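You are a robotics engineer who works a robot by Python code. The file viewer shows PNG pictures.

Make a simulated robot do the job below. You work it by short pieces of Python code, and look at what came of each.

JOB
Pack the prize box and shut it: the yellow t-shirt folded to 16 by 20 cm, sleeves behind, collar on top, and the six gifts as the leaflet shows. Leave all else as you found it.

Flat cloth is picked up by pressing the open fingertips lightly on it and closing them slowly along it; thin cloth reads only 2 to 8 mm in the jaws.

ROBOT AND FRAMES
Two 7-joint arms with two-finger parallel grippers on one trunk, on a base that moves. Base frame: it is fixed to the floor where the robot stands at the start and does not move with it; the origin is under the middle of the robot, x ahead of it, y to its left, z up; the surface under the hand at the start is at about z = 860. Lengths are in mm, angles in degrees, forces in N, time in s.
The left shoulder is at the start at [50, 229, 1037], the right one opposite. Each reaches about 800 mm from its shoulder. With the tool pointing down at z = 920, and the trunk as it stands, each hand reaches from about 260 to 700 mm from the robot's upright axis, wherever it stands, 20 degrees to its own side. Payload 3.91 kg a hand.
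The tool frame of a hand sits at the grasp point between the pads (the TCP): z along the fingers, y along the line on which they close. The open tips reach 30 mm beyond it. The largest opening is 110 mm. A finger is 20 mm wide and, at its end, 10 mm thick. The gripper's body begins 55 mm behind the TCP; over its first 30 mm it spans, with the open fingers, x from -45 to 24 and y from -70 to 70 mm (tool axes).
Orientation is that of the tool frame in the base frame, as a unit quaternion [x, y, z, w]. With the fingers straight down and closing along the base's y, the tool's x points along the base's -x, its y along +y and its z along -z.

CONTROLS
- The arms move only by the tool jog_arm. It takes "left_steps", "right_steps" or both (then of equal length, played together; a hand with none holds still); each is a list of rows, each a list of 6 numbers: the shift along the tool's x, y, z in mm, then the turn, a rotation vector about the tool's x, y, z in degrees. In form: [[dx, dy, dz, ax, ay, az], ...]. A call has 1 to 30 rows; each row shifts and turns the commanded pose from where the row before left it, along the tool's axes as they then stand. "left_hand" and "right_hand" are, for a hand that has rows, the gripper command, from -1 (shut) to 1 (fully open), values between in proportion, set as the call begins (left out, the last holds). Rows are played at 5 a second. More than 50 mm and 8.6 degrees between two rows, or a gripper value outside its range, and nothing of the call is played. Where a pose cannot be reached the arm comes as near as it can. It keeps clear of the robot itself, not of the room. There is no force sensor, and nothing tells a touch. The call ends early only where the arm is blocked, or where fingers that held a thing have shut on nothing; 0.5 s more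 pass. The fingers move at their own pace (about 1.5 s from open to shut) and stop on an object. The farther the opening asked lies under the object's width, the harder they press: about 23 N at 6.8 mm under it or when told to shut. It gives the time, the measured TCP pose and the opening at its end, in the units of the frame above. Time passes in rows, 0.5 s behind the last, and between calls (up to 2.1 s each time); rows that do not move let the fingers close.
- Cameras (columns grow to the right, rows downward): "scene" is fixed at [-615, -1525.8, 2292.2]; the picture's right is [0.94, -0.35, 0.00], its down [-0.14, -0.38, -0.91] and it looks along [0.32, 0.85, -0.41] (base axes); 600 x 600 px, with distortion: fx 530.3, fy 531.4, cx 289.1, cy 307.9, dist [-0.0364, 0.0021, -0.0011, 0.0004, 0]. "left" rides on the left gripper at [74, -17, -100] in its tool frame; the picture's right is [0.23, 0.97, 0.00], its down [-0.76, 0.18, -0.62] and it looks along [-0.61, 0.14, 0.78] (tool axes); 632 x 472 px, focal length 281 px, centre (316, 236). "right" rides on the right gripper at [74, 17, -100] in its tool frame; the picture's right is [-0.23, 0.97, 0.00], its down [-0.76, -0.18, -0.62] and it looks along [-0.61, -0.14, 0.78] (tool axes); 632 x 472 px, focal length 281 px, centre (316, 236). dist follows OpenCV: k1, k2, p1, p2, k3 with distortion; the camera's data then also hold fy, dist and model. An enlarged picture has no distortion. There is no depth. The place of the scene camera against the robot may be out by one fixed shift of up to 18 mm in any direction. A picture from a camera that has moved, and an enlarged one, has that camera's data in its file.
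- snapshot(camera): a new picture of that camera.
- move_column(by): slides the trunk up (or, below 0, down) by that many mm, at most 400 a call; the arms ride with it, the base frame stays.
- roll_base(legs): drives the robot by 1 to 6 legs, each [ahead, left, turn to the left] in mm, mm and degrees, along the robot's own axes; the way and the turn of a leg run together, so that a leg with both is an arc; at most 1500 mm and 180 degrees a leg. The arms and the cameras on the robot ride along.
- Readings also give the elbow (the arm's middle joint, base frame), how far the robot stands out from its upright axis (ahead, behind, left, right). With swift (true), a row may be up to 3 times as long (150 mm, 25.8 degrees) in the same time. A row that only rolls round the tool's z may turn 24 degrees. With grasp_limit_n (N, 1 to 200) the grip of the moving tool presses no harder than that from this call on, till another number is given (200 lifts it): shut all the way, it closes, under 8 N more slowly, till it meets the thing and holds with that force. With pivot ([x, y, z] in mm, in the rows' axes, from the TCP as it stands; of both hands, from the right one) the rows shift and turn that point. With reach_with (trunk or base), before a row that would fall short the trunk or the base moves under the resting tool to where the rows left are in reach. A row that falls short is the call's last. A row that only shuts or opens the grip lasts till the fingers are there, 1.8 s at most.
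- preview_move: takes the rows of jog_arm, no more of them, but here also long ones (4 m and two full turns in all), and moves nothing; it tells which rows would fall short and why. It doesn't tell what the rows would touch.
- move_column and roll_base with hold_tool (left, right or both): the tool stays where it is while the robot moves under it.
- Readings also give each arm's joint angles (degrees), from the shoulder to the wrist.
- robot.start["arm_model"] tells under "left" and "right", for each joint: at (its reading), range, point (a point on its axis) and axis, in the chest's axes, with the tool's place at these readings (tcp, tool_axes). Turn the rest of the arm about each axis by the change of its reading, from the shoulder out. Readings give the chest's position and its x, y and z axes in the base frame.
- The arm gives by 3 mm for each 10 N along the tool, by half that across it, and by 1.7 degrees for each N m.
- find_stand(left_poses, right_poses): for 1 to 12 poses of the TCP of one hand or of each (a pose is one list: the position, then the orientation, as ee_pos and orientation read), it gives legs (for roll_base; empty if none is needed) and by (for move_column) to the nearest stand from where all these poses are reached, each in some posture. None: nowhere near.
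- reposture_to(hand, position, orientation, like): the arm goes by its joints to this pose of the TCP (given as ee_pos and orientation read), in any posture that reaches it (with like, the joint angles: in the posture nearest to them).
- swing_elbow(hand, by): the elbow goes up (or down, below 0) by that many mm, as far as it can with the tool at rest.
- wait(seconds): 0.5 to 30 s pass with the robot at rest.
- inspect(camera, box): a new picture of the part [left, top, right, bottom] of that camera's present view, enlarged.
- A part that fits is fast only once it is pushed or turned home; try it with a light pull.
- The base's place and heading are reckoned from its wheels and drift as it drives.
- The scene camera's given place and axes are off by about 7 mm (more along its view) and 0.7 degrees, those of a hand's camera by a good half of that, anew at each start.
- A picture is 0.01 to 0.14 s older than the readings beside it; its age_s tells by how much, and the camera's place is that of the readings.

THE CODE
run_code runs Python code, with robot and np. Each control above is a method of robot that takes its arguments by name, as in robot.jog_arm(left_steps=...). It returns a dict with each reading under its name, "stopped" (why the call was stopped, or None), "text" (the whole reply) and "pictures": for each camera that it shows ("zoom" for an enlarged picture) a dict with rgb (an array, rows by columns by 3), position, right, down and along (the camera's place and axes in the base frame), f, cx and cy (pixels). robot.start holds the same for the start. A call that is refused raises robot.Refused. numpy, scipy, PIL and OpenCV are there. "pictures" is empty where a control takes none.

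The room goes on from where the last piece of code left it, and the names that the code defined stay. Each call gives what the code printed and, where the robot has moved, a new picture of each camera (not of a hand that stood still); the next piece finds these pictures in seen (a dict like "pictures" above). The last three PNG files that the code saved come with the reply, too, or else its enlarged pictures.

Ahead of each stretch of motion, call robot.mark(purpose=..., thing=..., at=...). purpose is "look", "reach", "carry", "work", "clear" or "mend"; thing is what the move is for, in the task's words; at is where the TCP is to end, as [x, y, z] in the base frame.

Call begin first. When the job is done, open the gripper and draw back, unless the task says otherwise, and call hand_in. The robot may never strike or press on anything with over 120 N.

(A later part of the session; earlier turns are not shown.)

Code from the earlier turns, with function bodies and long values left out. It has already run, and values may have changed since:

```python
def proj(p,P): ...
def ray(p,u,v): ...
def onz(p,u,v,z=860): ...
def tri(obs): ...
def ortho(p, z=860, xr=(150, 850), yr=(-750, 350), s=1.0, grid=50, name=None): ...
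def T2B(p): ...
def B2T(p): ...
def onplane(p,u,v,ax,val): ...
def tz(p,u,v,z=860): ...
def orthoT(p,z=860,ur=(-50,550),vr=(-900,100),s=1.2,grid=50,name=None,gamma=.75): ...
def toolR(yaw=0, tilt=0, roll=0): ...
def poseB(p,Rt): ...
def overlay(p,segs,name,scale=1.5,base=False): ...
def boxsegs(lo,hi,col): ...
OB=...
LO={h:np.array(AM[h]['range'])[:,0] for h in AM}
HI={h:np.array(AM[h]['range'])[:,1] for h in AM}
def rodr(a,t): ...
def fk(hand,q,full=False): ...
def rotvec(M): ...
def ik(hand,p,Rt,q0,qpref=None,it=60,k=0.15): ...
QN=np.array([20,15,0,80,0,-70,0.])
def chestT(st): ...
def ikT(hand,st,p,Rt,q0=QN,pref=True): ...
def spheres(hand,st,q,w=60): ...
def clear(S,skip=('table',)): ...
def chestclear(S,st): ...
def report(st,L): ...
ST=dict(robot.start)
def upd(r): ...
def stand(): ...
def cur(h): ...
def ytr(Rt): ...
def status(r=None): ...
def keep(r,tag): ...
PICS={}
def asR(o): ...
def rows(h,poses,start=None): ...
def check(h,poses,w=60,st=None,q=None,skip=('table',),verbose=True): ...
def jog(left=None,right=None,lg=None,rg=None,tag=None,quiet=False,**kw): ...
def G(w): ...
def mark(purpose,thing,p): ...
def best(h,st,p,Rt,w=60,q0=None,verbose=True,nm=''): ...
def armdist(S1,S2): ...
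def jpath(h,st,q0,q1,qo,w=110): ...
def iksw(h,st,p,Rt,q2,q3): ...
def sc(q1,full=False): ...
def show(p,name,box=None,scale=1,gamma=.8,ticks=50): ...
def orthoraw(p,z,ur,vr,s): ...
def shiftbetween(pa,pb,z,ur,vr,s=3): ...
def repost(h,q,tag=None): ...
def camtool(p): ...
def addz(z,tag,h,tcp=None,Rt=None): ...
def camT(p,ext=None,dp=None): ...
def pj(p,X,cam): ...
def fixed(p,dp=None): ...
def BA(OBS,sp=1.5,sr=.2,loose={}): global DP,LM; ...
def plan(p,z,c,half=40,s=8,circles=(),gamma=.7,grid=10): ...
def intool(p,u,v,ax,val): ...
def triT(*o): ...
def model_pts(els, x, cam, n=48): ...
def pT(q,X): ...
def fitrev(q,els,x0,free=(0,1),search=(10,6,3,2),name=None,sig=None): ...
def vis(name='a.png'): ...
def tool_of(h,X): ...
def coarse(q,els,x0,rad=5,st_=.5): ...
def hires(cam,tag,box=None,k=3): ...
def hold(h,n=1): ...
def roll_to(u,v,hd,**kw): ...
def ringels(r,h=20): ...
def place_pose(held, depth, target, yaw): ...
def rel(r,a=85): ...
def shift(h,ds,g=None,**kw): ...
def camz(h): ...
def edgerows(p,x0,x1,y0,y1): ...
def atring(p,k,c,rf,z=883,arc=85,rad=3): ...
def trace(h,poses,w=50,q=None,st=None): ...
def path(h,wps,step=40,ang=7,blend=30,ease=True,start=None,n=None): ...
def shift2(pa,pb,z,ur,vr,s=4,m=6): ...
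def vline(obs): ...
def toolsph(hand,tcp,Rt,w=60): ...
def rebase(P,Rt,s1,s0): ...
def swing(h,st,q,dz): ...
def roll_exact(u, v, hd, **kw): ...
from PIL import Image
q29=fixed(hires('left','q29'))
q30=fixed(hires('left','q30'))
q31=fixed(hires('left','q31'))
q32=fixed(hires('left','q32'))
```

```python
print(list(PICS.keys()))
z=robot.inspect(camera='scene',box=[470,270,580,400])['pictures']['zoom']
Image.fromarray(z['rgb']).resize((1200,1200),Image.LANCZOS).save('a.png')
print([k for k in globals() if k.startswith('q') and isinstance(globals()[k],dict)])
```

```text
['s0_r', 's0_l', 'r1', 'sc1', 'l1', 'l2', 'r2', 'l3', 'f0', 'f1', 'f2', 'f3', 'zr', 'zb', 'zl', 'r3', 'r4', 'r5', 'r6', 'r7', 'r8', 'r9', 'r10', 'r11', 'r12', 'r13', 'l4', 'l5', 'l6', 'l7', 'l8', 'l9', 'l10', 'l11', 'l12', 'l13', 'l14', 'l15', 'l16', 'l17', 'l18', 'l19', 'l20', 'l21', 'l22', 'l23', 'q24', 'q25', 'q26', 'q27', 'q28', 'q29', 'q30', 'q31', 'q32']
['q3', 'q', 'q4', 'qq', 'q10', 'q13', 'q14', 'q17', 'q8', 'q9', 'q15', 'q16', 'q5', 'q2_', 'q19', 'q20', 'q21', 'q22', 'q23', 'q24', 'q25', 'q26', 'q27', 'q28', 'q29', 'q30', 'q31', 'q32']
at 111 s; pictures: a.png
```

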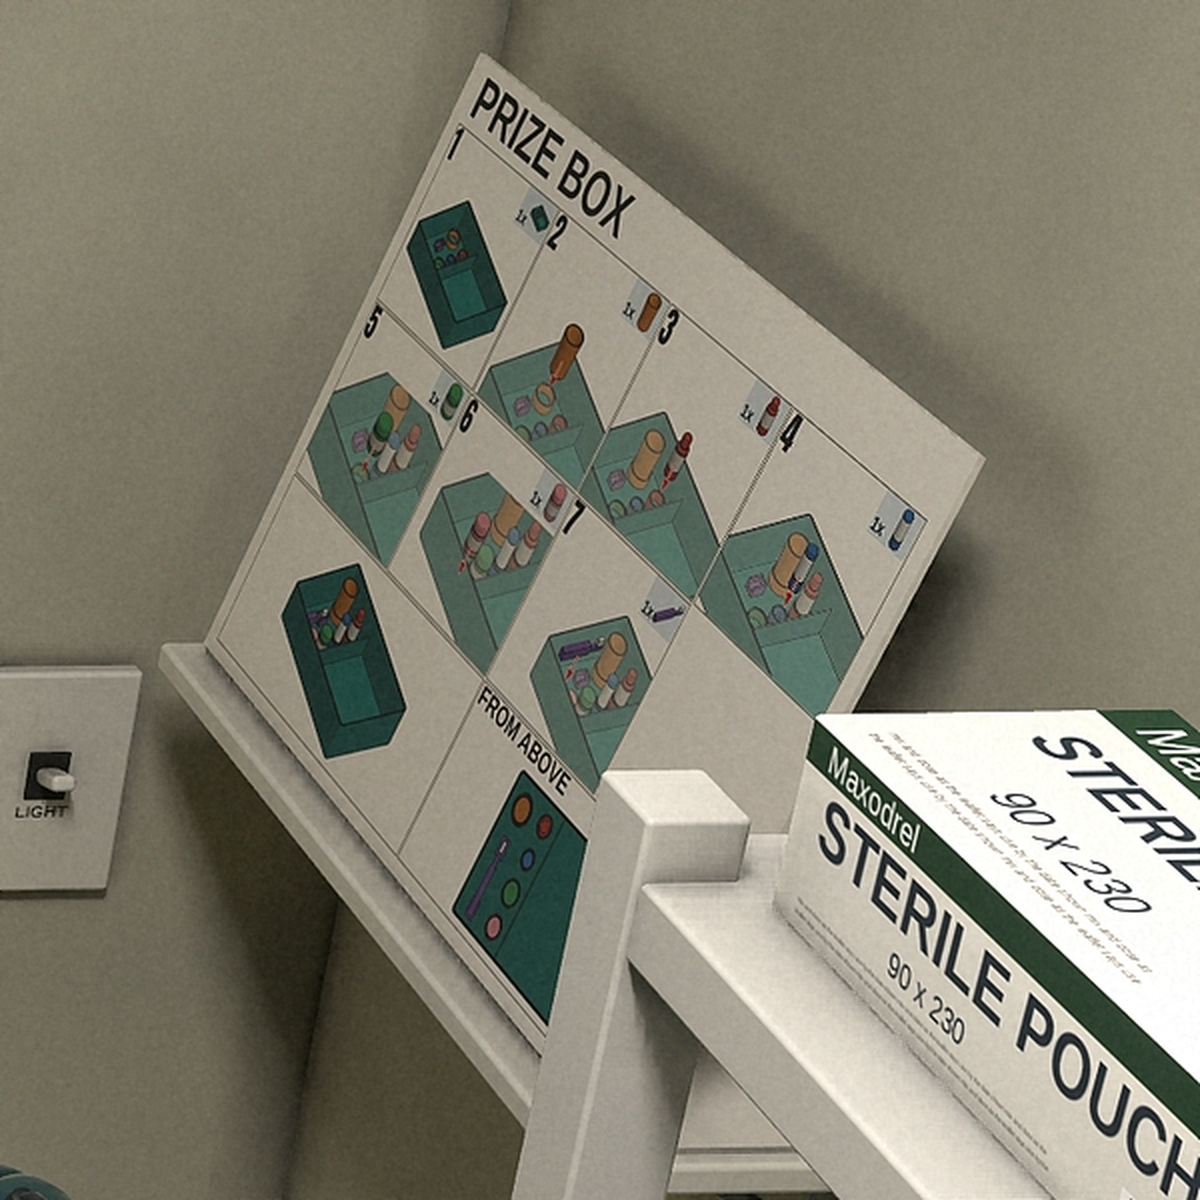

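```python
ks=['s0_l','l1','l2','l3','l4','l5','l6','l7','l8','l9','l10','l11','l12','l13','l14','l15','l16','l17','l18','l19','l20','l21','l22','l23']
ims=[]
from PIL import ImageDraw
for k in ks:
    im=Image.fromarray(PICS[k]['rgb']).resize((316,236)); d=ImageDraw.Draw(im); d.text((4,4),k,fill=(255,0,0)); ims.append(im)
M=Image.new('RGB',(316*6,236*4))
for i,im in enumerate(ims): M.paste(im,((i%6)*316,(i//6)*236))
M.save('a.png')
```

```text
at 111 s; pictures: a.png
```

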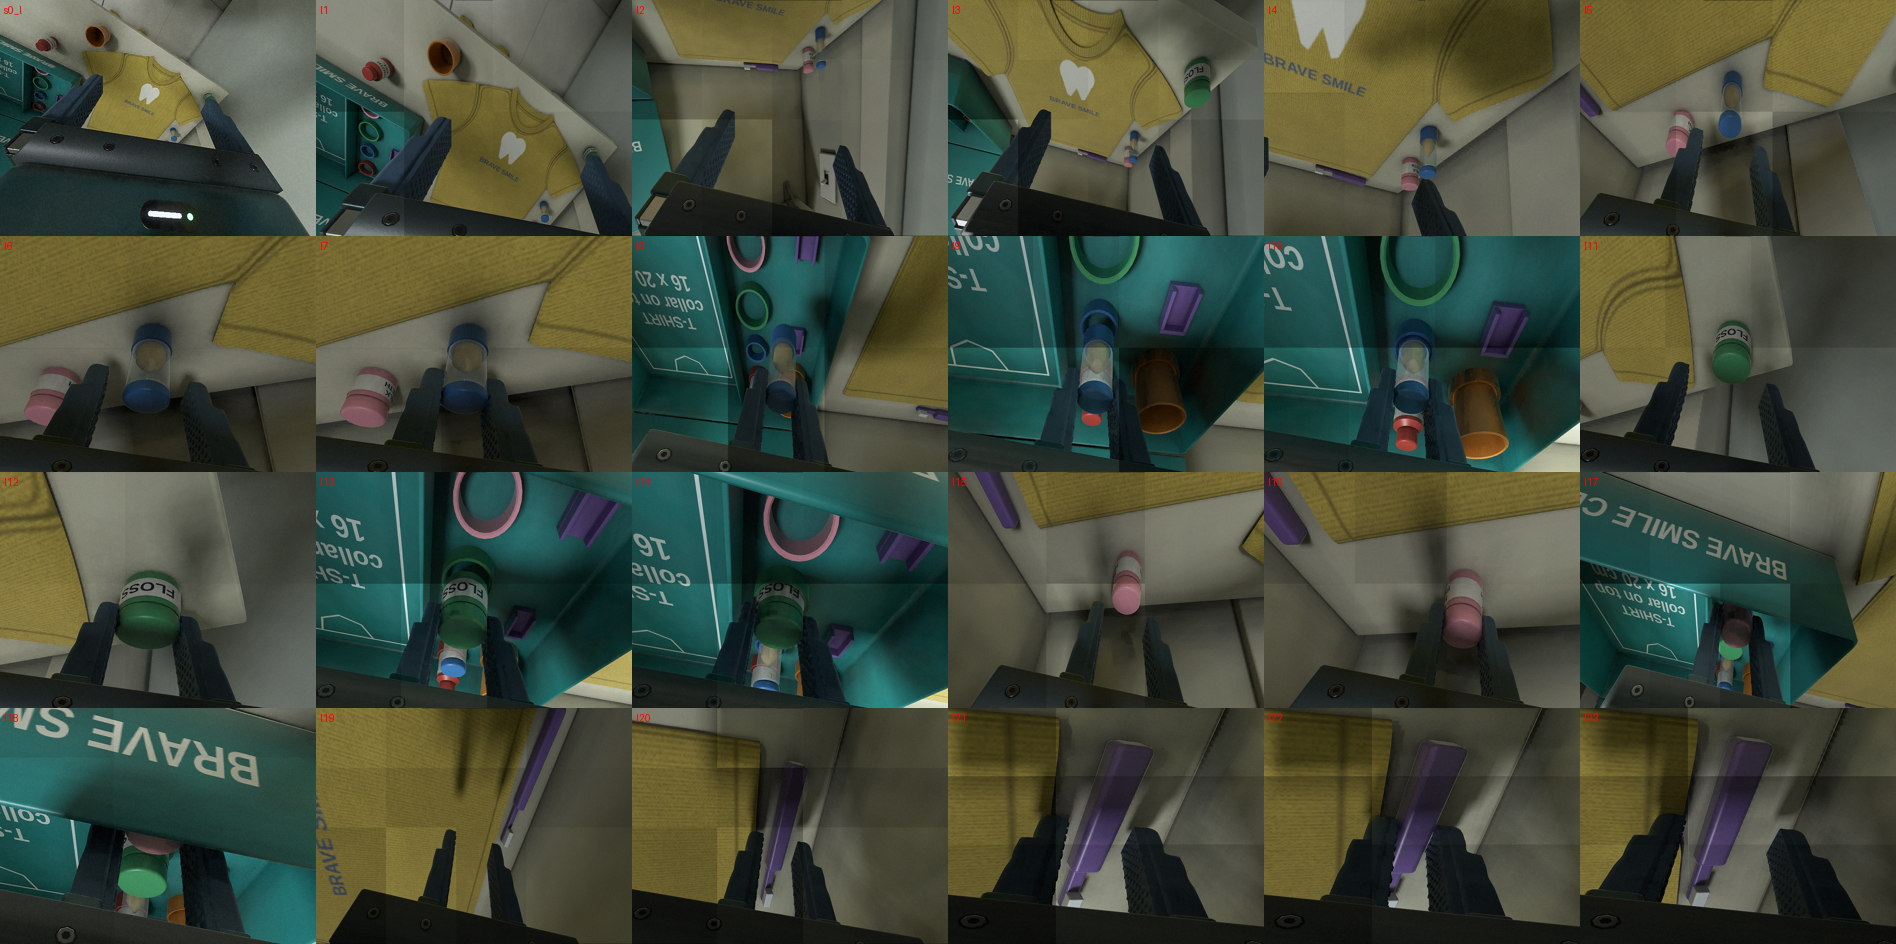

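```python
p=PICS['l3']; print(p['rgb'].shape)
h,w=p['rgb'].shape[:2]
show(p,'a.png',box=(int(w*0.15),0,int(w*0.75),int(h*0.5)),scale=1.5,gamma=0.6,ticks=100)
p=PICS['l1']; h,w=p['rgb'].shape[:2]
show(p,'b.png',box=(int(w*0.3),int(h*0.25),int(w*0.9),int(h*0.95)),scale=1.3,gamma=0.6,ticks=100)
```

```text
(960, 1896, 3)
at 111 s; pictures: a.png, b.png
```

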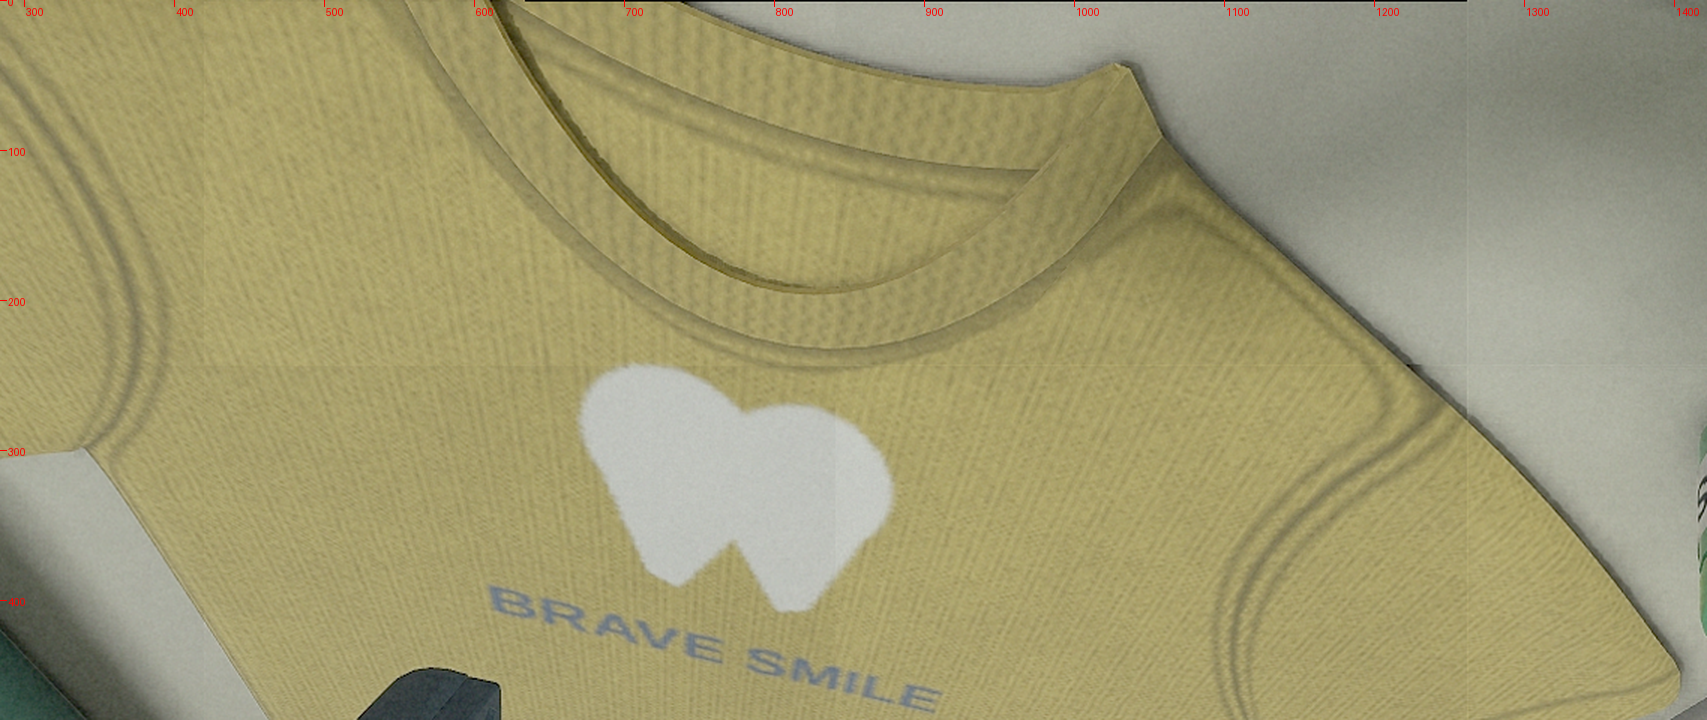

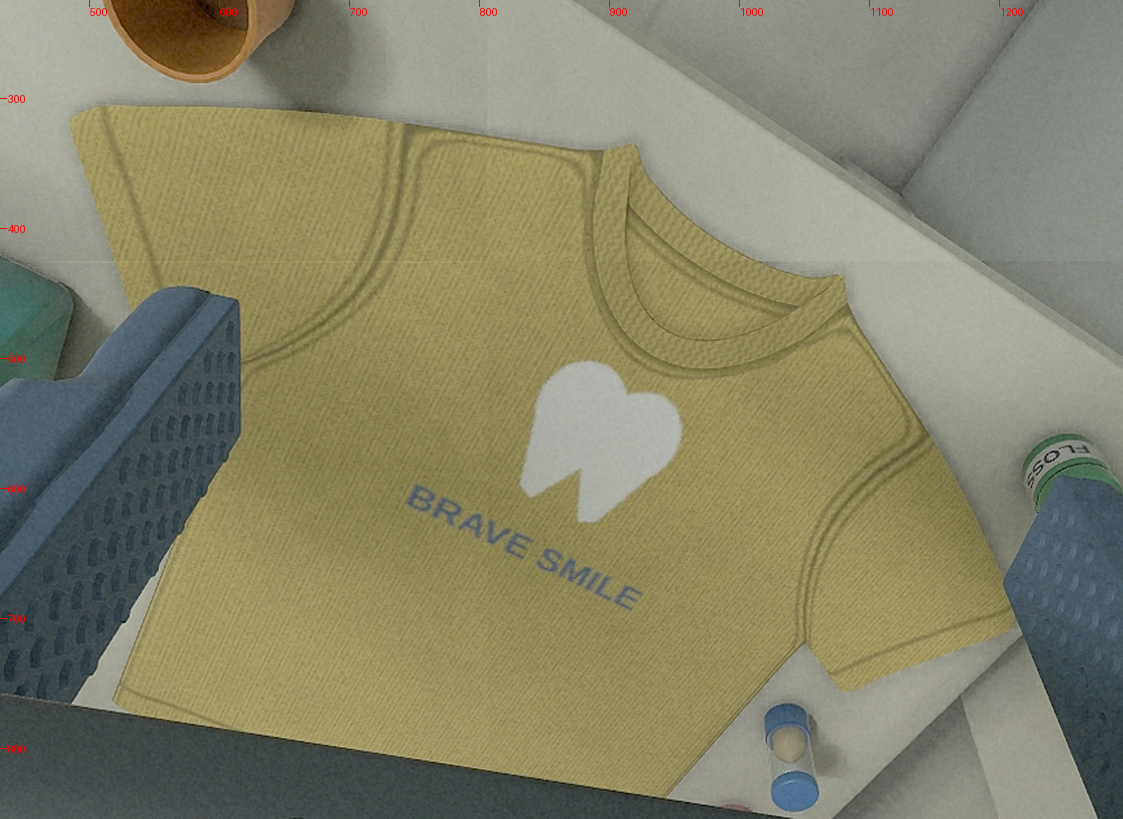

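```python
print(LO,HI,QN)
for k in ['trunk travel left (down, up)','stands out','chest position','robot x, y, heading']: print(k,ST[k])
tcp,Rt,pts,axs=fk('left',QN,True); print(pts.round(),tcp.round())
print(ST['text'])
```

```text
{'left': array([ -66.,  -23., -147.,    2., -164., -115., -172.]), 'right': array([ -66.,  -23., -147.,    2., -164., -115., -172.])} {'left': array([170., 147., 147., 144., 164., 115., 172.]), 'right': array([170., 147., 147., 144., 164., 115., 172.])} [ 20.  15.   0.  80.   0. -70.   0.]
trunk travel left (down, up) [-452.0, 51.0]
stands out [530.0, 300.0, 380.0, 530.0]
chest position [156.9, -156.2, 1232.2]
robot x, y, heading [157.4, -157.6, -28.3]
[[  50.  165.    0.]
 [  50.  229.    0.]
 [  81.  253.  -84.]
 [ 171.  309. -275.]
 [ 269.  319. -276.]
 [ 469.  328. -240.]
 [ 496.  342. -286.]] [ 562.  376. -398.]
clock: 111.3
left_ee_pos: [616.9, -327.4, 976.3]
left_orientation: [0.149, 0.989, 0.019, 0.004]
left_gripper_width: 34.0
left_joint angles: [63.5, 17.8, -64.7, 86.4, 62.2, -105.4, 70.8]
left_elbow: [586.9, -41.0, 1104.9]
right_ee_pos: [361.7, -477.8, 996.3]
right_orientation: [0.107, 0.986, -0.012, 0.131]
right_gripper_width: 34.7
right_joint angles: [36.4, 51.3, -45.4, 140.6, 55.6, -102.7, 52.5]
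right_elbow: [97.9, -649.9, 1076.0]
left joints allow a turn about the tool's z of: [240.0, -100.0]
trunk travel left (down, up): [-452.0, 51.0]
robot x, y, heading: [157.4, -157.6, -28.3]
stands out: [530.0, 300.0, 380.0, 530.0]
chest position: [156.9, -156.2, 1232.2]
chest axes: [[0.8789, -0.4771, 0.0001], [0.4771, 0.8789, 0.0], [0.0, 0.0001, 1.0]]
at 111 s; pictures: none, as the robot has not moved
```

```python
z=robot.inspect(camera='scene',box=[290,420,520,600])['pictures']['zoom']
im=z['rgb'].astype(float); Image.fromarray(np.clip(255*(im/255)**0.6,0,255).astype('u1')).resize((1380,int(1380*im.shape[0]/im.shape[1])),Image.LANCZOS).save('a.png')
ks=['s0_r','r1','r2','r3','f0','f1','f2','f3','sc1','r4','r5','r6']
ims=[]
for k in ks:
    a=PICS[k]['rgb'].astype(float); im=Image.fromarray(np.clip(255*(a/255)**0.6,0,255).astype('u1')).resize((474,354)); d=ImageDraw.Draw(im); d.text((4,4),k,fill=(255,0,0)); ims.append(im)
M=Image.new('RGB',(474*4,354*3))
for i,im in enumerate(ims): M.paste(im,((i%4)*474,(i//4)*354))
M.save('b.png')
print(robot.start['stands out'], B2T([0,0,0]))
```

```text
[460.0, 300.0, 300.0, 510.0] [-421.37 -377.      0.  ]
at 111 s; pictures: a.png, b.png
```

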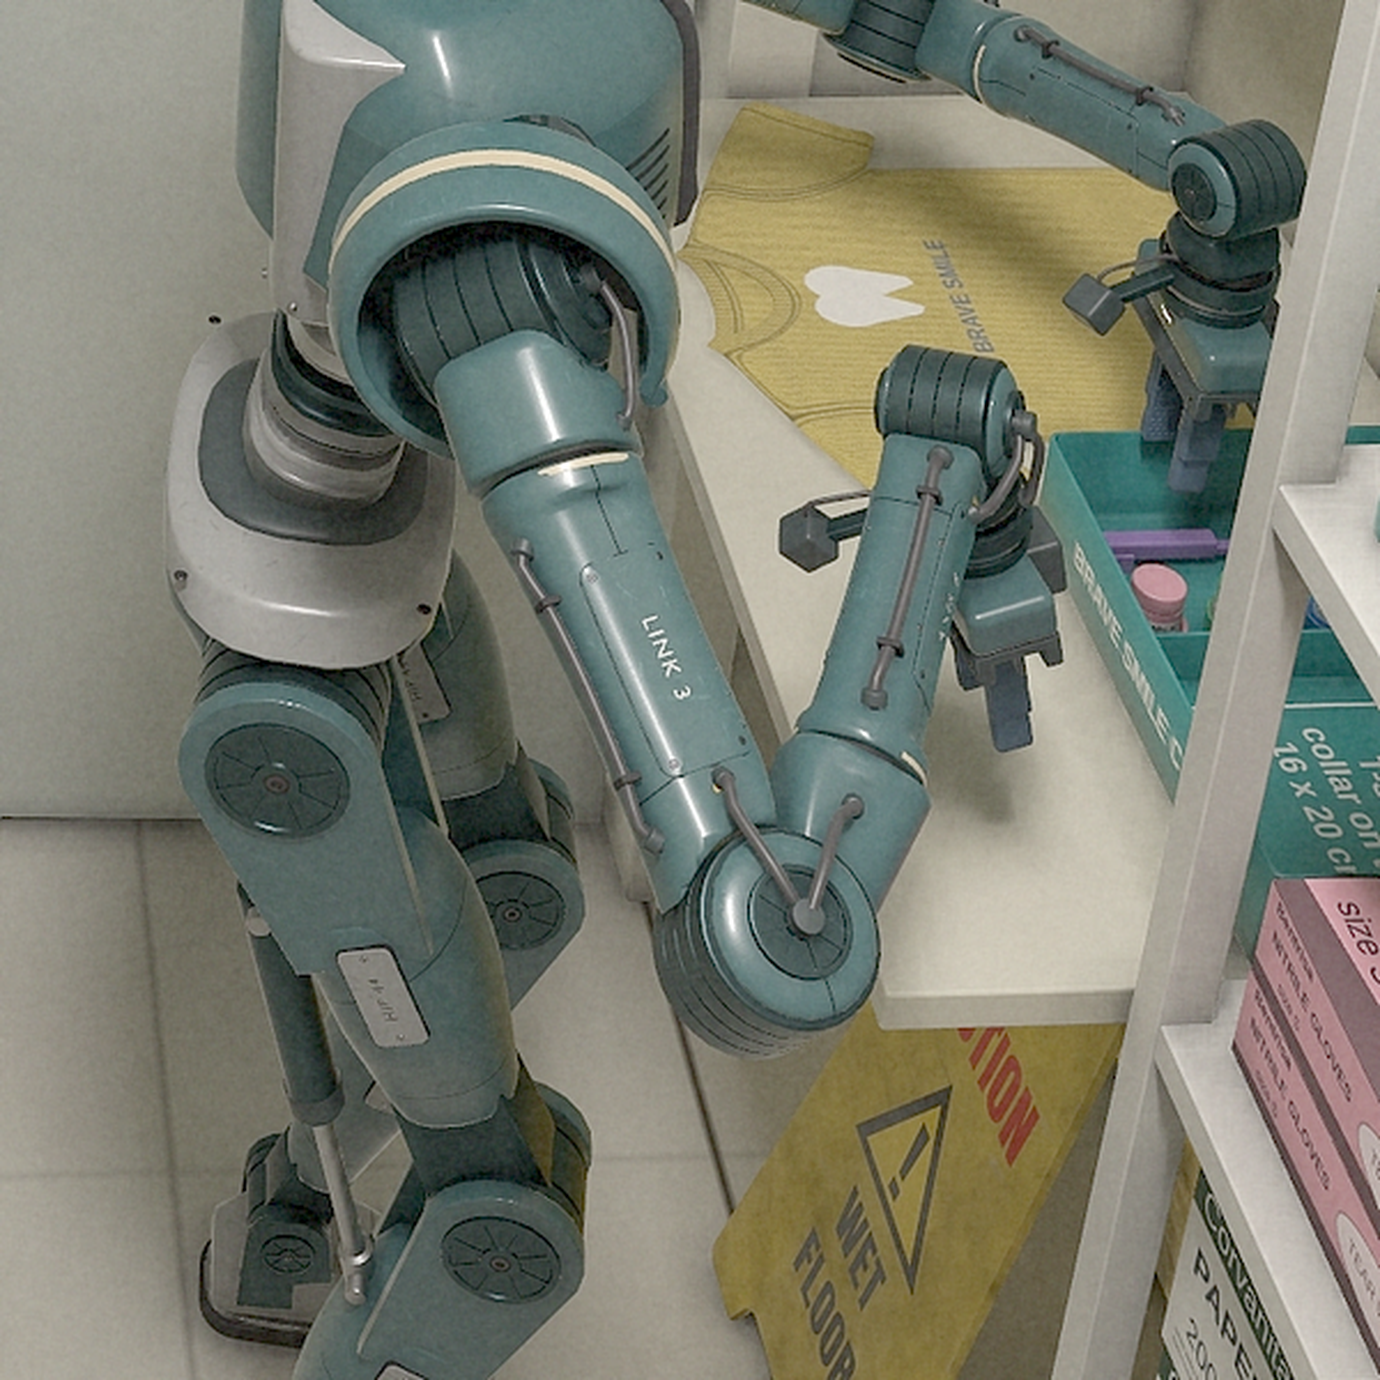

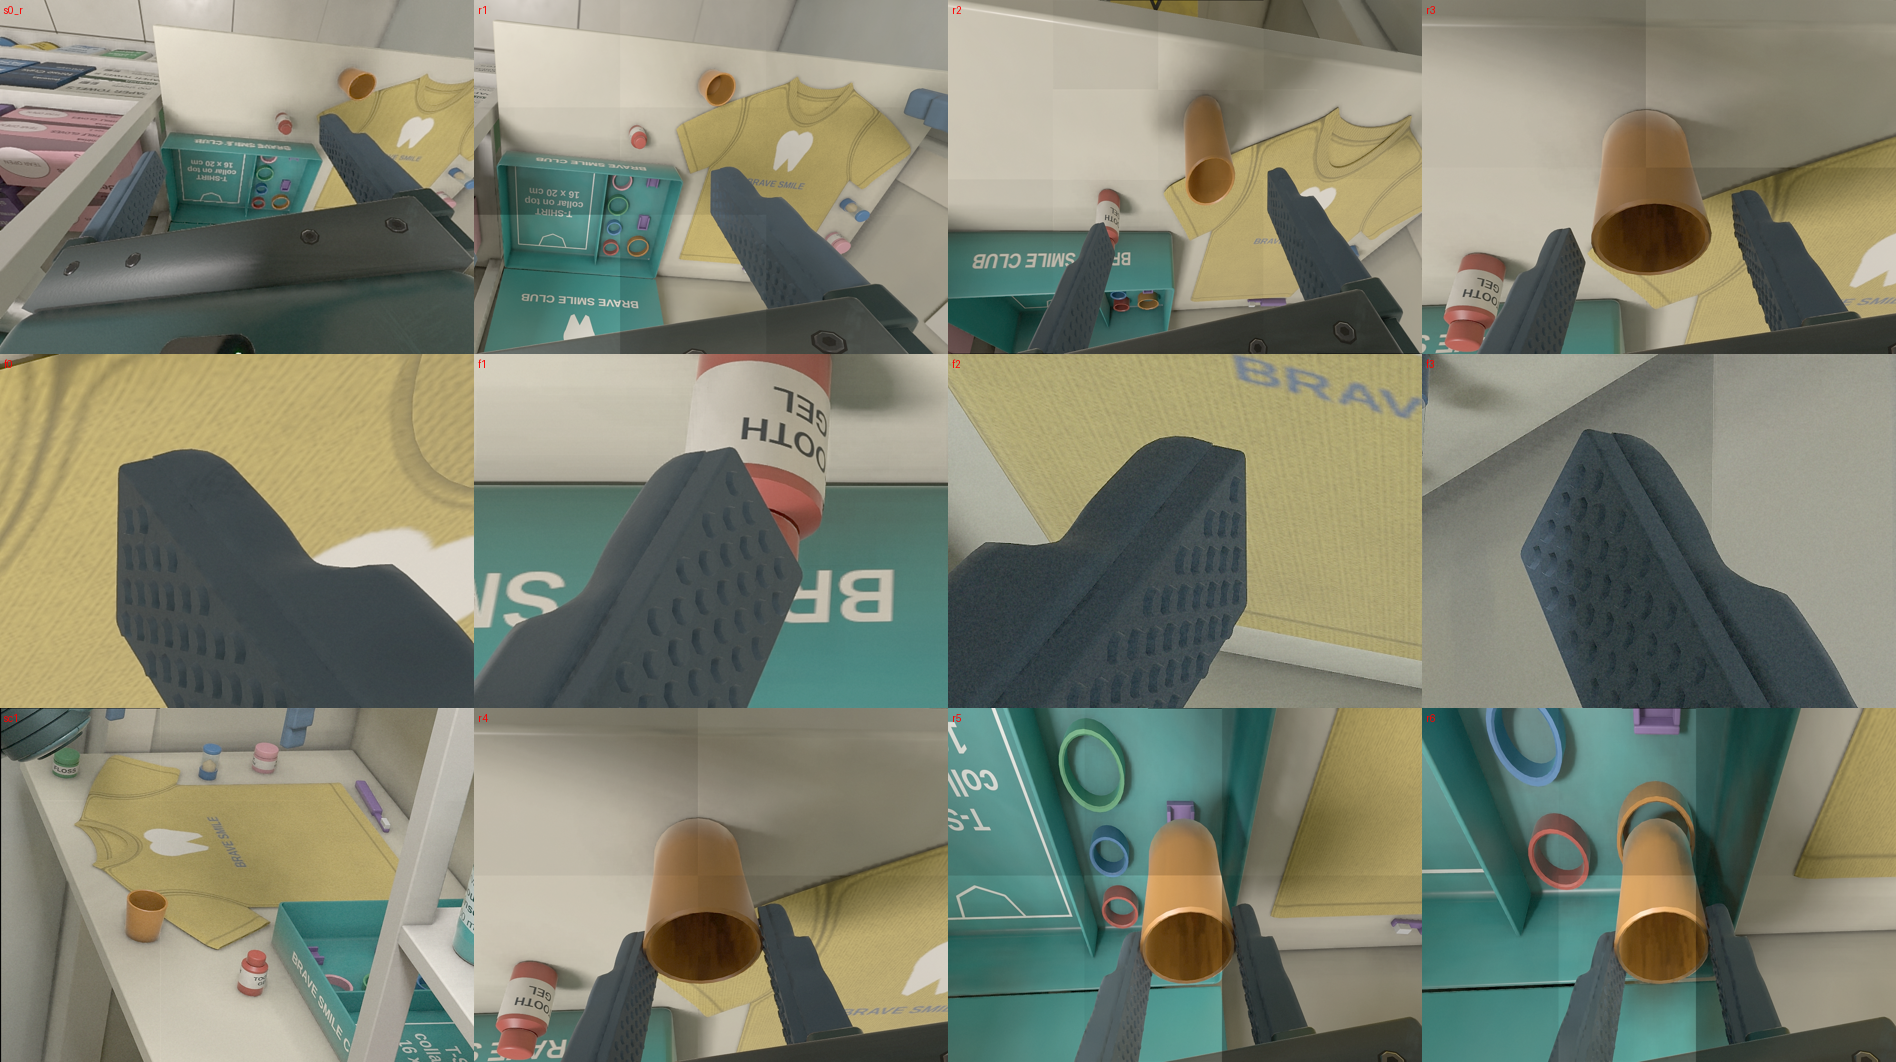

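```python
OB['box']=([206,-799,860],[445,-450,935])
def post(h,st,p,Rt,w=40,opts=((0,0),(0,20),(15,0),(-10,30),(30,-25),(50,-45),(70,-50))):
    out=[]
    for q2,q3 in opts:
        q,e=iksw(h,st,p,Rt,q2,q3); S=spheres(h,st,q,w)
        out.append(dict(q=q,e=e,S=S,cl=clear(S),ch=chestclear(S,st),mm=np.minimum(q-LO[h],HI[h]-q).min()))
    return out
def pair(st,PL,PR,w=40):
    A=post('left',st,*PL,w); B=post('right',st,*PR,w); bestv=None
    for a in A:
        for b in B:
            ad=armdist(a['S'],b['S'])
            s=min(min(a['mm'],b['mm'])*3,a['ch']+10,b['ch']+10,a['cl'][0]+20,b['cl'][0]+20,ad+10,60)-10*(a['e']+b['e'])
            if bestv is None or s>bestv[0]: bestv=(s,a,b,ad)
    return bestv
def pp(st,b):
    s,a,c,ad=b
    print(st,'s',round(s),'ad',ad,'| L',a['q'].round().astype(int),a['S'][4,:3].round(),a['cl'][:2],a['ch'],round(a['e']),'| R',c['q'].round().astype(int),c['S'][4,:3].round(),c['cl'][:2],c['ch'],round(c['e']))
PL=(np.array([62,-150,895.]),toolR(0,0,0)); PR=(np.array([418,-150,895.]),toolR(0,8,0))
for v in (-330,-370,-410):
    for hd in (25,35,45):
        st=(-220,v,hd,1232); pp(st,pair(st,PL,PR))
```

```text
(-220, -330, 25, 1232) s -50 ad 101 | L [  36   19  -62  114   43 -110   47] [-142.   52.  995.] (-49, 'door') 75 0 | R [ 73 -10 -42   8  33 -73  42] [ 160. -331. 1157.] (41, 'back') 131 2
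(-220, -330, 35, 1232) s -1 ad 160 | L [  38    9  -65  105   41 -110   40] [-166.   24.  994.] (-21, 'door') 82 0 | R [ 60  15 -49  48  41 -87  56] [ 211. -390. 1091.] (39, 'back') 172 0
(-220, -330, 45, 1232) s 13 ad 173 | L [  38   -1  -67   97   37 -111   31] [-189.  -11.  994.] (14, 'door') 57 0 | R [ 49  30 -39  65  40 -92  61] [ 234. -406. 1065.] (39, 'back') 206 0
(-220, -370, 25, 1232) s -269 ad 117 | L [  34   24  -57  114   44 -110   42] [-162.   31.  998.] (-28, 'door') 92 0 | R [ 74 -14 -39   5  27 -72  44] [ 148. -355. 1163.] (59, 'back') 125 26
(-220, -370, 35, 1232) s 15 ad 107 | L [  38   13  -61  106   42 -110   35] [-181.    3.  997.] (0, 'door') 96 0 | R [ 60  -5  -5  31  -3 -85  41] [ 165. -348. 1097.] (39, 'back') 128 0
(-220, -370, 45, 1232) s 28 ad 173 | L [  45    5  -70   97   45 -106   32] [-194.   -8. 1017.] (11, 'door') 98 0 | R [ 54  23 -40  55  38 -90  60] [ 228. -402. 1075.] (39, 'back') 190 0
(-220, -410, 25, 1232) s -501 ad 124 | L [  33   28  -52  114   45 -109   36] [-181.    7. 1002.] (-4, 'door') 109 0 | R [ 74 -17 -37   5  23 -71  47] [ 138. -383. 1165.] (77, 'back') 121 51
(-220, -410, 35, 1232) s -133 ad 126 | L [  43   20  -63  105   49 -105   34] [-191.    0. 1021.] (3, 'door') 126 0 | R [ 66  -8  -2  19  -7 -80  44] [ 164. -366. 1128.] (51, 'back') 132 16
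(-220, -410, 45, 1232) s 35 ad 165 | L [  47   10  -69   96   48 -103   28] [-206.  -25. 1029.] (28, 'door') 119 0 | R [ 60  15 -41  41  35 -86  57] [ 217. -395. 1095.] (39, 'back') 174 0
at 111 s; pictures: none, as the robot has not moved
```

```python
PL=(np.array([418,-314,895.]),toolR(0,3,0)); PR=(np.array([62,-314,895.]),toolR(0,0,0))
for z in (1232,1275):
  for v in (-330,-380,-430):
    for hd in (-15,-25,-35):
        st=(-222,v,hd,z); pp(st,pair(st,PL,PR))
```

```text
(-222, -330, -15, 1232) s 22 ad 61 | L [ 58  11 -43  47  39 -91  36] [ 157. -148. 1083.] (28, 'back') 157 0 | R [  44   -1  -80  102   45 -107   77] [ -16. -595. 1011.] (155, 'box') 12 0
(-222, -330, -25, 1232) s 4 ad 77 | L [ 50  28 -40  64  44 -94  43] [ 180. -119. 1064.] (28, 'back') 198 0 | R [  42  -10  -81   95   43 -107   69] [ -56. -581. 1011.] (155, 'box') -6 0
(-222, -330, -35, 1232) s -3 ad 54 | L [  34   34  -17   77   36 -102   41] [ 180. -127. 1027.] (28, 'back') 209 0 | R [  39  -18  -82   89   38 -108   59] [ -96. -558. 1009.] (155, 'box') -13 0
(-222, -380, -15, 1232) s 9 ad 17 | L [ 51  11 -24  54  25 -97  27] [ 139. -184. 1052.] (28, 'back') 147 0 | R [  41  -11  -79   94   40 -108   76] [ -20. -593. 1007.] (155, 'box') -1 0
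(-222, -380, -25, 1232) s 14 ad 29 | L [  41   26  -20   70   31 -101   33] [ 154. -162. 1031.] (28, 'back') 183 0 | R [  40  -18  -83   87   40 -106   69] [ -53. -583. 1015.] (155, 'box') 4 0
(-222, -380, -35, 1232) s -327 ad 72 | L [ 35  51 -33  81  56 -92  47] [ 192. -104. 1076.] (28, 'back') 270 0 | R [  36  -23  -85   81   35 -107   61] [ -97. -577. 1009.] (140, 'box') 1 33
(-222, -430, -15, 1232) s 11 ad 29 | L [ 55  27 -48  59  50 -90  34] [ 151. -159. 1083.] (28, 'back') 203 0 | R [  41  -19  -81   84   39 -106   77] [ -17. -596. 1019.] (155, 'box') 26 0
(-222, -430, -25, 1232) s -472 ad 57 | L [ 43  41 -36  73  51 -93  38] [ 163. -141. 1067.] (28, 'back') 239 0 | R [  38  -23  -83   77   36 -105   69] [ -59. -605. 1014.] (130, 'box') 7 47
(-222, -430, -35, 1232) s -1219 ad 125 | L [ 36  62 -41  83  66 -84  47] [ 189. -110. 1115.] (28, 'back') 303 0 | R [  31  -23  -85   74   30 -107   60] [-115. -614.  994.] (117, 'box') -21 121
(-222, -330, -15, 1275) s 23 ad 63 | L [ 57   8 -42  39  37 -84  33] [ 151. -161. 1119.] (28, 'back') 146 0 | R [  33   -2  -76   98   33 -106   68] [ -58. -582. 1019.] (155, 'box') 13 0
(-222, -330, -25, 1275) s 7 ad 14 | L [ 41   7  -2  59   5 -97  23] [ 131. -201. 1054.] (28, 'back') 114 0 | R [  32  -10  -77   91   30 -106   59] [ -96. -562. 1020.] (155, 'box') -3 0
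(-222, -330, -35, 1275) s -8 ad -2 | L [  31   13   11   72    4 -102   20] [ 131. -211. 1026.] (28, 'back') 119 0 | R [  30  -17  -80   84   27 -105   52] [-128. -540. 1025.] (155, 'box') -18 0
(-222, -380, -15, 1275) s 11 ad 52 | L [ 55  18 -49  48  45 -84  34] [ 152. -160. 1115.] (28, 'back') 172 0 | R [  32  -10  -76   89   30 -105   68] [ -55. -584. 1022.] (155, 'box') 1 0
(-222, -380, -25, 1275) s -6 ad 28 | L [ 39  24 -19  65  29 -95  31] [ 146. -169. 1063.] (28, 'back') 171 0 | R [  30  -18  -79   82   27 -104   61] [ -90. -567. 1028.] (155, 'box') -16 0
(-222, -380, -35, 1275) s -295 ad 4 | L [  26   22    8   76   15 -102   22] [ 134. -206. 1025.] (28, 'back') 155 0 | R [  26  -23  -82   76   23 -104   52] [-129. -554. 1028.] (145, 'box') -39 27
(-222, -430, -15, 1275) s -1 ad 22 | L [ 51  23 -41  53  42 -87  29] [ 140. -179. 1102.] (28, 'back') 182 0 | R [  32  -19  -78   79   28 -103   69] [ -53. -587. 1034.] (155, 'box') -11 0
(-222, -430, -25, 1275) s -459 ad -29 | L [  34   12   10   68    4 -100   11] [ 117. -258. 1035.] (28, 'back') 124 0 | R [  29  -23  -81   72   25 -102   61] [ -92. -590. 1033.] (135, 'box') -29 44
(-222, -430, -35, 1275) s -1200 ad 90 | L [ 20  41  -7  79  39 -95  32] [ 148. -164. 1061.] (28, 'back') 235 0 | R [  23  -23  -83   68   19 -102   53] [-143. -595. 1020.] (129, 'box') -56 115
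at 111 s; pictures: none, as the robot has not moved
```

```python
for z in (1232,):
  for v in (-270,-300,-330):
    for hd in (0,-8,-16,-24):
        st=(-222,v,hd,z); pp(st,pair(st,PL,PR))
PL2=(np.array([418,-314,895.]),toolR(0,8,0))
for u in (-250,):
  for v in (-270,-300,-330):
    for hd in (-8,-16,-24):
        st=(u,v,hd,1232); pp(st,pair(st,PL2,PR))
```

```text
(-222, -270, 0, 1232) s -503 ad 63 | L [ 74 -23  -9   2   0 -74  27] [ 107. -165. 1175.] (44, 'door') 114 50 | R [  33   20  -66  122   41 -112   79] [  -5. -590.  987.] (152, 'box') 27 0
(-222, -270, -8, 1232) s -148 ad 57 | L [ 75 -17  -6   2   0 -74  26] [ 134. -183. 1173.] (42, 'back') 126 15 | R [  43   16  -76  116   48 -106   80] [  -4. -599. 1015.] (155, 'box') 29 0
(-222, -270, -16, 1232) s 26 ad 80 | L [ 63   2 -42  34  36 -87  37] [ 160. -145. 1104.] (28, 'back') 142 0 | R [  44    9  -78  110   47 -106   74] [ -33. -590. 1014.] (155, 'box') 27 0
(-222, -270, -24, 1232) s 25 ad 36 | L [ 49  -2   0  53  -2 -99  25] [ 138. -189. 1042.] (28, 'back') 107 0 | R [  44    1  -79  104   46 -107   67] [ -64. -578. 1013.] (155, 'box') 20 0
(-222, -300, 0, 1232) s -333 ad 43 | L [ 75 -22  -8   2   1 -74  24] [ 109. -190. 1175.] (60, 'back') 116 33 | R [  31   14  -65  118   37 -115   78] [  -8. -585.  974.] (152, 'box') 27 0
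(-222, -300, -8, 1232) s -4 ad 38 | L [ 71 -13 -24   9  17 -78  25] [ 136. -197. 1154.] (31, 'back') 127 3 | R [  42   10  -76  112   46 -108   80] [  -0. -598. 1007.] (153, 'box') 25 0
(-222, -300, -16, 1232) s 25 ad 55 | L [ 56   2 -26  43  21 -93  31] [ 148. -163. 1075.] (28, 'back') 132 0 | R [  44    3  -79  106   46 -107   75] [ -25. -592. 1012.] (155, 'box') 18 0
(-222, -300, -24, 1232) s 18 ad 29 | L [  46    4   -4   59    4 -102   25] [ 140. -190. 1030.] (28, 'back') 115 0 | R [  42   -4  -79  100   43 -108   67] [ -62. -576. 1005.] (155, 'box') 8 0
(-222, -330, 0, 1232) s -229 ad 21 | L [ 74 -18 -45   4  36 -75  22] [ 110. -211. 1164.] (52, 'back') 117 24 | R [  42   12  -76  113   46 -108   88] [  37. -603. 1007.] (118, 'box') 27 0
(-222, -330, -8, 1232) s 25 ad 39 | L [ 66  -4 -42  26  35 -84  28] [ 140. -183. 1119.] (28, 'back') 134 0 | R [  44    5  -79  107   47 -107   83] [  12. -601. 1012.] (144, 'box') 20 0
(-222, -330, -16, 1232) s 20 ad 13 | L [ 51  -2  -6  49   2 -97  21] [ 129. -205. 1053.] (28, 'back') 111 0 | R [  44   -2  -80  102   45 -107   76] [ -20. -594. 1011.] (155, 'box') 10 0
(-222, -330, -24, 1232) s 6 ad 14 | L [  43    7   -3   63    6 -103   23] [ 137. -200. 1021.] (28, 'back') 119 0 | R [  35  -11  -75   96   34 -112   63] [ -78. -562.  988.] (155, 'box') -4 0
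(-250, -270, -8, 1232) s -246 ad 33 | L [ 66 -16  -7  19  -3 -78  26] [  97. -175. 1129.] (53, 'door') 115 27 | R [  44   15  -74  111   49 -105   76] [ -26. -594. 1018.] (155, 'box') 56 0
(-250, -270, -16, 1232) s 28 ad 26 | L [ 64  -9  -3  24  -5 -81  25] [ 121. -187. 1114.] (39, 'back') 126 0 | R [  45    7  -75  104   47 -106   69] [ -55. -583. 1017.] (155, 'box') 53 0
(-250, -270, -24, 1232) s 28 ad 32 | L [ 51   1  -4  48   1 -92  26] [ 123. -181. 1054.] (39, 'back') 121 0 | R [  45   -1  -77   98   45 -106   63] [ -84. -568. 1017.] (155, 'box') 46 0
(-250, -300, -8, 1232) s -121 ad 30 | L [ 73 -13 -25   5  16 -71  25] [ 110. -199. 1163.] (52, 'back') 128 13 | R [  43    9  -73  107   46 -107   76] [ -23. -593. 1010.] (155, 'box') 52 0
(-250, -300, -16, 1232) s 27 ad 39 | L [ 60   1 -26  35  19 -85  30] [ 126. -172. 1091.] (39, 'back') 136 0 | R [  45    2  -76  101   46 -106   71] [ -48. -585. 1016.] (155, 'box') 45 0
(-250, -300, -24, 1232) s 27 ad 79 | L [ 55  20 -41  54  39 -88  41] [ 157. -126. 1075.] (39, 'back') 181 0 | R [  44   -6  -77   94   44 -106   64] [ -79. -571. 1016.] (155, 'box') 34 0
(-250, -330, -8, 1232) s -4 ad 18 | L [ 72  -9 -38  10  31 -72  24] [ 115. -210. 1152.] (42, 'back') 133 3 | R [  45    4  -76  103   47 -106   78] [ -11. -597. 1016.] (155, 'box') 48 0
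(-250, -330, -16, 1232) s 27 ad 34 | L [ 56   6 -25  43  20 -88  29] [ 124. -177. 1075.] (39, 'back') 141 0 | R [  45   -4  -77   96   44 -106   72] [ -44. -587. 1015.] (155, 'box') 37 0
(-250, -330, -24, 1232) s 27 ad 68 | L [ 53  25 -41  58  40 -89  40] [ 154. -130. 1071.] (39, 'back') 192 0 | R [  44  -11  -78   90   42 -106   65] [ -74. -574. 1017.] (155, 'box') 22 0
at 111 s; pictures: none, as the robot has not moved
```

```python
def sim2(PLs,PRs,st,qL,qR,wl=10,wr=10,every=1,verbose=True):
    qL=np.array(qL,float);qR=np.array(qR,float)
    for i,((pl,Rl),(pr,Rr)) in enumerate(zip(PLs,PRs)):
        qL,el=ikT('left',st,pl,Rl,qL,False); qR,er=ikT('right',st,pr,Rr,qR,False)
        SL=spheres('left',st,qL,wl); SR=spheres('right',st,qR,wr)
        if verbose and (i%every==0 or i==len(PLs)-1):
            print(i,'L',pl.round().astype(int),qL.round().astype(int),SL[4,:3].round().astype(int),clear(SL)[:2],chestclear(SL,st),round(el),'|R',pr.round().astype(int),qR.round().astype(int),SR[4,:3].round().astype(int),clear(SR)[:2],chestclear(SR,st),round(er),'ad',armdist(SL,SR))
    return qL,qR
def qs(): return np.array(ST['left_joint angles']),np.array(ST['right_joint angles'])
S1=(-242,-290,-20,1232)
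L0=rebase(*cur('left'),stand(),S1); R0_=rebase(*cur('right'),stand(),S1)
print(L0[0],ytr(L0[1]),R0_[0],ytr(R0_[1]))
RL=toolR(0,4,0); RR=toolR(0,0,0)
a=path('left',[((405,-314,965),toolR(0,8,0)),((416,-314,895),RL)],start=L0,n=12)
b=path('right',[((66,-340,985),RR),((68,-314,960),RR),((68,-314,895),RR)],start=R0_,n=12)
qL1,qR1=sim2(a,b,S1,*qs(),40,40)
```

```text
[ 238.24 -391.37  976.1 ] [-8.64  0.13  2.22] [   8.06 -577.82  996.1 ] [-3.86 15.11  0.25]
0 L [ 250 -386  975] [  64   19  -65   85   62 -105   69] [ 167 -108 1107] (37, 'box') 185 0 |R [  12 -561  995] [  38   47  -48  140   55 -106   55] [-207 -776 1065] (183, 'box') 65 0 ad 163
1 L [ 269 -377  974] [  64   20  -64   83   61 -103   67] [ 169 -102 1110] (45, 'box') 189 0 |R [  19 -533  994] [  41   40  -51  138   54 -111   58] [-176 -756 1052] (177, 'box') 53 0 ad 158
2 L [ 292 -366  972] [  65   21  -64   80   60 -101   65] [ 171  -96 1114] (43, 'frame') 194 0 |R [  27 -499  992] [  43   32  -55  134   53 -115   62] [-141 -728 1041] (169, 'box') 49 0 ad 156
3 L [ 316 -355  971] [ 65  22 -64  77  60 -99  62] [ 172  -91 1118] (38, 'frame') 197 0 |R [  36 -465  991] [  48   25  -61  130   55 -115   67] [-107 -707 1046] (162, 'box') 49 0 ad 157
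4 L [ 340 -344  969] [ 66  23 -63  73  59 -97  59] [ 174  -88 1122] (33, 'ledge') 200 0 |R [  44 -430  989] [  51   19  -66  125   57 -115   70] [ -78 -682 1051] (155, 'box') 49 0 ad 157
5 L [ 363 -333  968] [ 67  23 -63  69  58 -95  57] [ 175  -87 1126] (31, 'ledge') 202 0 |R [  52 -396  988] [  53   12  -69  119   58 -115   73] [ -55 -653 1054] (150, 'box') 48 0 ad 161
6 L [ 386 -323  965] [ 68  23 -63  64  58 -92  54] [ 176  -89 1129] (34, 'ledge') 202 0 |R [  61 -362  985] [  54    6  -70  113   59 -115   74] [ -38 -622 1056] (153, 'box') 48 0 ad 156
7 L [ 402 -316  954] [ 68  22 -63  59  57 -90  51] [ 176  -94 1129] (41, 'frame') 200 0 |R [  66 -332  974] [  54    1  -72  107   57 -113   74] [ -30 -595 1054] (161, 'box') 46 0 ad 125
8 L [ 410 -314  934] [ 67  20 -63  53  57 -87  48] [ 175 -103 1125] (45, 'back') 194 0 |R [  68 -317  947] [  52   -1  -76  103   54 -110   73] [ -33 -585 1046] (165, 'box') 42 0 ad 102
9 L [ 413 -314  914] [ 67  18 -63  48  58 -85  46] [ 173 -113 1121] (40, 'back') 188 0 |R [  68 -314  921] [  50    0  -78  101   52 -107   72] [ -39 -585 1038] (158, 'box') 42 0 ad 95
10 L [ 415 -314  901] [ 66  16 -64  44  58 -83  44] [ 171 -121 1119] (35, 'back') 183 0 |R [  68 -314  904] [  49    0  -79  100   50 -104   71] [ -44 -586 1032] (152, 'box') 42 0 ad 92
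11 L [ 416 -314  895] [ 66  16 -64  42  58 -82  43] [ 170 -126 1118] (33, 'back') 180 0 |R [  68 -314  895] [  49    0  -80   99   50 -103   70] [ -46 -587 1030] (150, 'box') 42 0 ad 91
at 111 s; pictures: none, as the robot has not moved
```

```python
S1=(-240,-305,-19,1232)
def approach(S1,verbose=False):
    L0=rebase(*cur('left'),stand(),S1); R0_=rebase(*cur('right'),stand(),S1)
    a=path('left',[((405,-314,965),toolR(0,8,0)),((416,-314,895),RL)],start=L0,n=12)
    b=path('right',[((66,-340,985),RR),((68,-314,960),RR),((68,-314,895),RR)],start=R0_,n=12)
    return sim2(a,b,S1,*qs(),40,40,every=4,verbose=verbose)
qL1,qR1=approach(S1,True)
def line_pose(mid,alpha,half,hL,hR,rollL=0,rollR=0,tiltL=0,tiltR=0):
    # fingertip points on the pinched line; alpha: direction from R to L; h above the table
    d=np.array([np.cos(np.radians(alpha)),np.sin(np.radians(alpha)),0]); out=[]
    for s,h,ro,ti in ((1,hL,rollL,tiltL),(-1,hR,rollR,tiltR)):
        Rt=toolR(alpha,ti,ro); tip=np.array([mid[0],mid[1],0.])+s*half*d+[0,0,865+h]
        out.append((tip-30*Rt[:,2],Rt))
    return out
def line_path(keys,ns):
    K=np.array(keys,float); P=[]
    for i,n in enumerate(ns):
        for t in np.arange(1,n+1)/n: P.append(K[i]*(1-t)+K[i+1]*t)
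    A=[line_pose(k[:2],*k[2:]) for k in P]
    return [x[0] for x in A],[x[1] for x in A]
H=173
k0=(243,-314,0,H,0,0,0,0,4,0); k1=(243,-300,4,H,90,100,0,0,14,12)
a,b=line_path([k0,k1],[3]); print('lift'); qL2,qR2=sim2(a,b,S1,qL1,qR1)
for S2 in [(-380,-380,0,1280)]:
    Lp=rebase(*a[-1],S1,S2); Rp_=rebase(*b[-1],S1,S2); tl=Lp[0]+30*Lp[1][:,2]; tr=Rp_[0]+30*Rp_[1][:,2]
    al=np.degrees(np.arctan2(*(tl-tr)[1::-1])); m=(tl+tr)/2
    k2=(m[0],m[1],al,H,tl[2]-865,tr[2]-865,0,0,14,12); print(np.round(k2))
    k3=(190,-250,65,H,290,290,-35,-35,8,4); k4=(225,-250,90,H,320,320,-50,-50,4,0); k5=(60,-250,90,H,160,160,-20,-20,4,0); k6=(200,-250,90,H,5,5,0,0,4,0)
    a2,b2=line_path([k2,k3,k4,k5,k6],[5,3,4,4]); qL3,qR3=sim2(a2,b2,S2,qL2,qR2)
```

```text
0 L [ 253 -392  975] [  64   19  -65   85   62 -105   69] [ 166 -116 1107] (32, 'box') 185 0 |R [  19 -571  995] [  38   47  -48  140   55 -106   55] [-196 -790 1065] (177, 'box') 65 0 ad 163
4 L [ 341 -347  969] [ 66  23 -63  74  59 -97  59] [ 172  -93 1121] (32, 'ledge') 201 0 |R [  46 -436  989] [  52   18  -66  125   57 -115   72] [ -67 -692 1052] (153, 'box') 45 0 ad 158
8 L [ 410 -314  933] [ 67  21 -63  55  58 -87  47] [ 173 -105 1124] (45, 'back') 196 0 |R [  68 -317  948] [  52   -2  -76  103   54 -110   75] [ -23 -589 1047] (165, 'box') 37 0 ad 98
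11 L [ 416 -314  895] [ 66  17 -64  44  58 -83  42] [ 169 -127 1116] (33, 'back') 183 0 |R [  68 -314  895] [  49   -1  -81   98   50 -103   72] [ -37 -591 1031] (150, 'box') 36 0 ad 87
lift
0 L [ 412 -305  925] [ 66  22 -63  56  57 -86  49] [ 171  -97 1120] (44, 'back') 199 0 |R [  68 -313  928] [  51   -1  -80  104   49 -106   74] [ -28 -593 1041] (164, 'box') 29 0 ad 104
1 L [ 410 -297  954] [ 67  26 -63  64  56 -88  54] [ 173  -77 1126] (24, 'frame') 211 0 |R [  66 -313  961] [  54   -2  -79  109   49 -109   76] [ -20 -593 1053] (179, 'box') 21 0 ad 109
2 L [ 408 -288  984] [ 68  29 -63  71  54 -91  57] [ 173  -60 1135] (7, 'frame') 221 0 |R [  64 -313  994] [  57   -3  -77  113   49 -112   77] [ -11 -591 1065] (184, 'box') 14 0 ad 116
[  75. -218.   23.  173.  138.  148.    0.    0.   14.   12.]
0 L [ 238 -135 1062] [ 69  32 -58  70  57 -90  62] [ -72   -2 1191] (5, 'door') 229 0 |R [ -56 -314 1071] [  64    0  -75  111   56 -115   66] [ -49 -590 1150] (233, 'shelf') 48 0 ad 142
1 L [ 245 -118 1092] [ 69  34 -53  72  59 -89  68] [ -79   11 1196] (-8, 'door') 237 0 |R [ -20 -339 1099] [  73    3  -76  109   62 -115   55] [ -31 -608 1194] (208, 'shelf') 84 0 ad 172
2 L [ 248 -105 1122] [ 69  37 -49  75  60 -88  76] [ -87   25 1199] (-22, 'door') 245 0 |R [  18 -362 1126] [  80    7  -76  107   63 -115   42] [ -24 -625 1228] (190, 'shelf') 122 0 ad 188
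3 L [ 248  -96 1151] [ 68  40 -46  79  60 -86  85] [ -97   38 1200] (-35, 'door') 252 0 |R [  58 -383 1153] [  85   10  -78  105   60 -113   28] [ -22 -644 1257] (175, 'shelf') 152 0 ad 188
4 L [ 246  -90 1179] [ 67  43 -43  85  57 -84  95] [-106   49 1200] (-46, 'door') 259 0 |R [ 100 -401 1180] [  90   14  -80  103   57 -109   15] [ -24 -663 1282] (162, 'shelf') 165 0 ad 187
5 L [ 232  -82 1188] [ 64  46 -41  93  53 -82 106] [-123   64 1194] (-61, 'door') 267 0 |R [ 133 -412 1188] [  91   17  -82  102   52 -102    4] [ -28 -680 1290] (153, 'shelf') 173 0 ad 188
6 L [ 217  -79 1196] [ 61  49 -40 100  48 -81 118] [-137   74 1189] (-65, 'door') 268 0 |R [ 167 -419 1196] [ 92  20 -83 101  48 -93  -5] [ -32 -695 1293] (147, 'shelf') 183 0 ad 188
7 L [ 202  -79 1204] [ 58  50 -39 107  41 -83 129] [-145   80 1185] (-65, 'door') 254 0 |R [ 202 -423 1204] [ 92  22 -84  98  45 -83 -14] [ -36 -707 1293] (122, 'ledge') 194 0 ad 187
8 L [ 164  -79 1167] [ 54  54 -39 113  45 -87 131] [-165   92 1180] (-65, 'door') 245 0 |R [ 163 -423 1167] [ 89  23 -84 103  49 -87 -11] [ -37 -713 1279] (141, 'shelf') 186 0 ad 187
9 L [ 125  -79 1130] [ 49  57 -39 117  49 -90 134] [-185  103 1176] (-65, 'door') 233 0 |R [ 125 -423 1130] [ 86  24 -85 107  53 -90  -8] [ -40 -718 1262] (141, 'shelf') 174 0 ad 187
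10 L [  87  -79 1092] [ 45  60 -40 121  53 -92 136] [-203  112 1173] (-65, 'door') 222 0 |R [  87 -423 1092] [ 82  25 -86 111  57 -91  -5] [ -42 -720 1243] (142, 'shelf') 163 0 ad 187
11 L [  50  -79 1053] [ 40  63 -41 124  56 -92 138] [-221  119 1172] (-65, 'door') 213 0 |R [  50 -423 1053] [ 78  25 -87 113  60 -92  -3] [ -46 -722 1222] (145, 'shelf') 153 0 ad 187
12 L [  87  -79 1015] [ 42  55 -45 110  54 -92 132] [-192   95 1149] (-65, 'door') 240 0 |R [  87 -423 1015] [ 76  23 -88 101  62 -86 -12] [ -46 -712 1208] (117, 'box') 182 0 ad 187
13 L [125 -79 977] [ 45  47 -48  95  53 -92 125] [-162   66 1133] (-63, 'door') 252 0 |R [ 125 -423  977] [ 73  19 -88  85  65 -81 -22] [ -43 -690 1195] (70, 'box') 195 0 ad 187
14 L [162 -79 939] [ 50  38 -51  77  52 -90 117] [-129   29 1126] (-26, 'door') 232 0 |R [ 162 -423  939] [ 71  12 -88  66  70 -78 -34] [ -39 -654 1181] (34, 'box') 174 0 ad 187
15 L [200 -79 900] [ 55  27 -54  52  51 -86 107] [ -90  -24 1129] (27, 'door') 201 0 |R [ 200 -423  900] [ 69  -1 -87  36  75 -75 -52] [ -40 -585 1171] (16, 'box') 139 0 ad 187
at 111 s; pictures: none, as the robot has not moved
```

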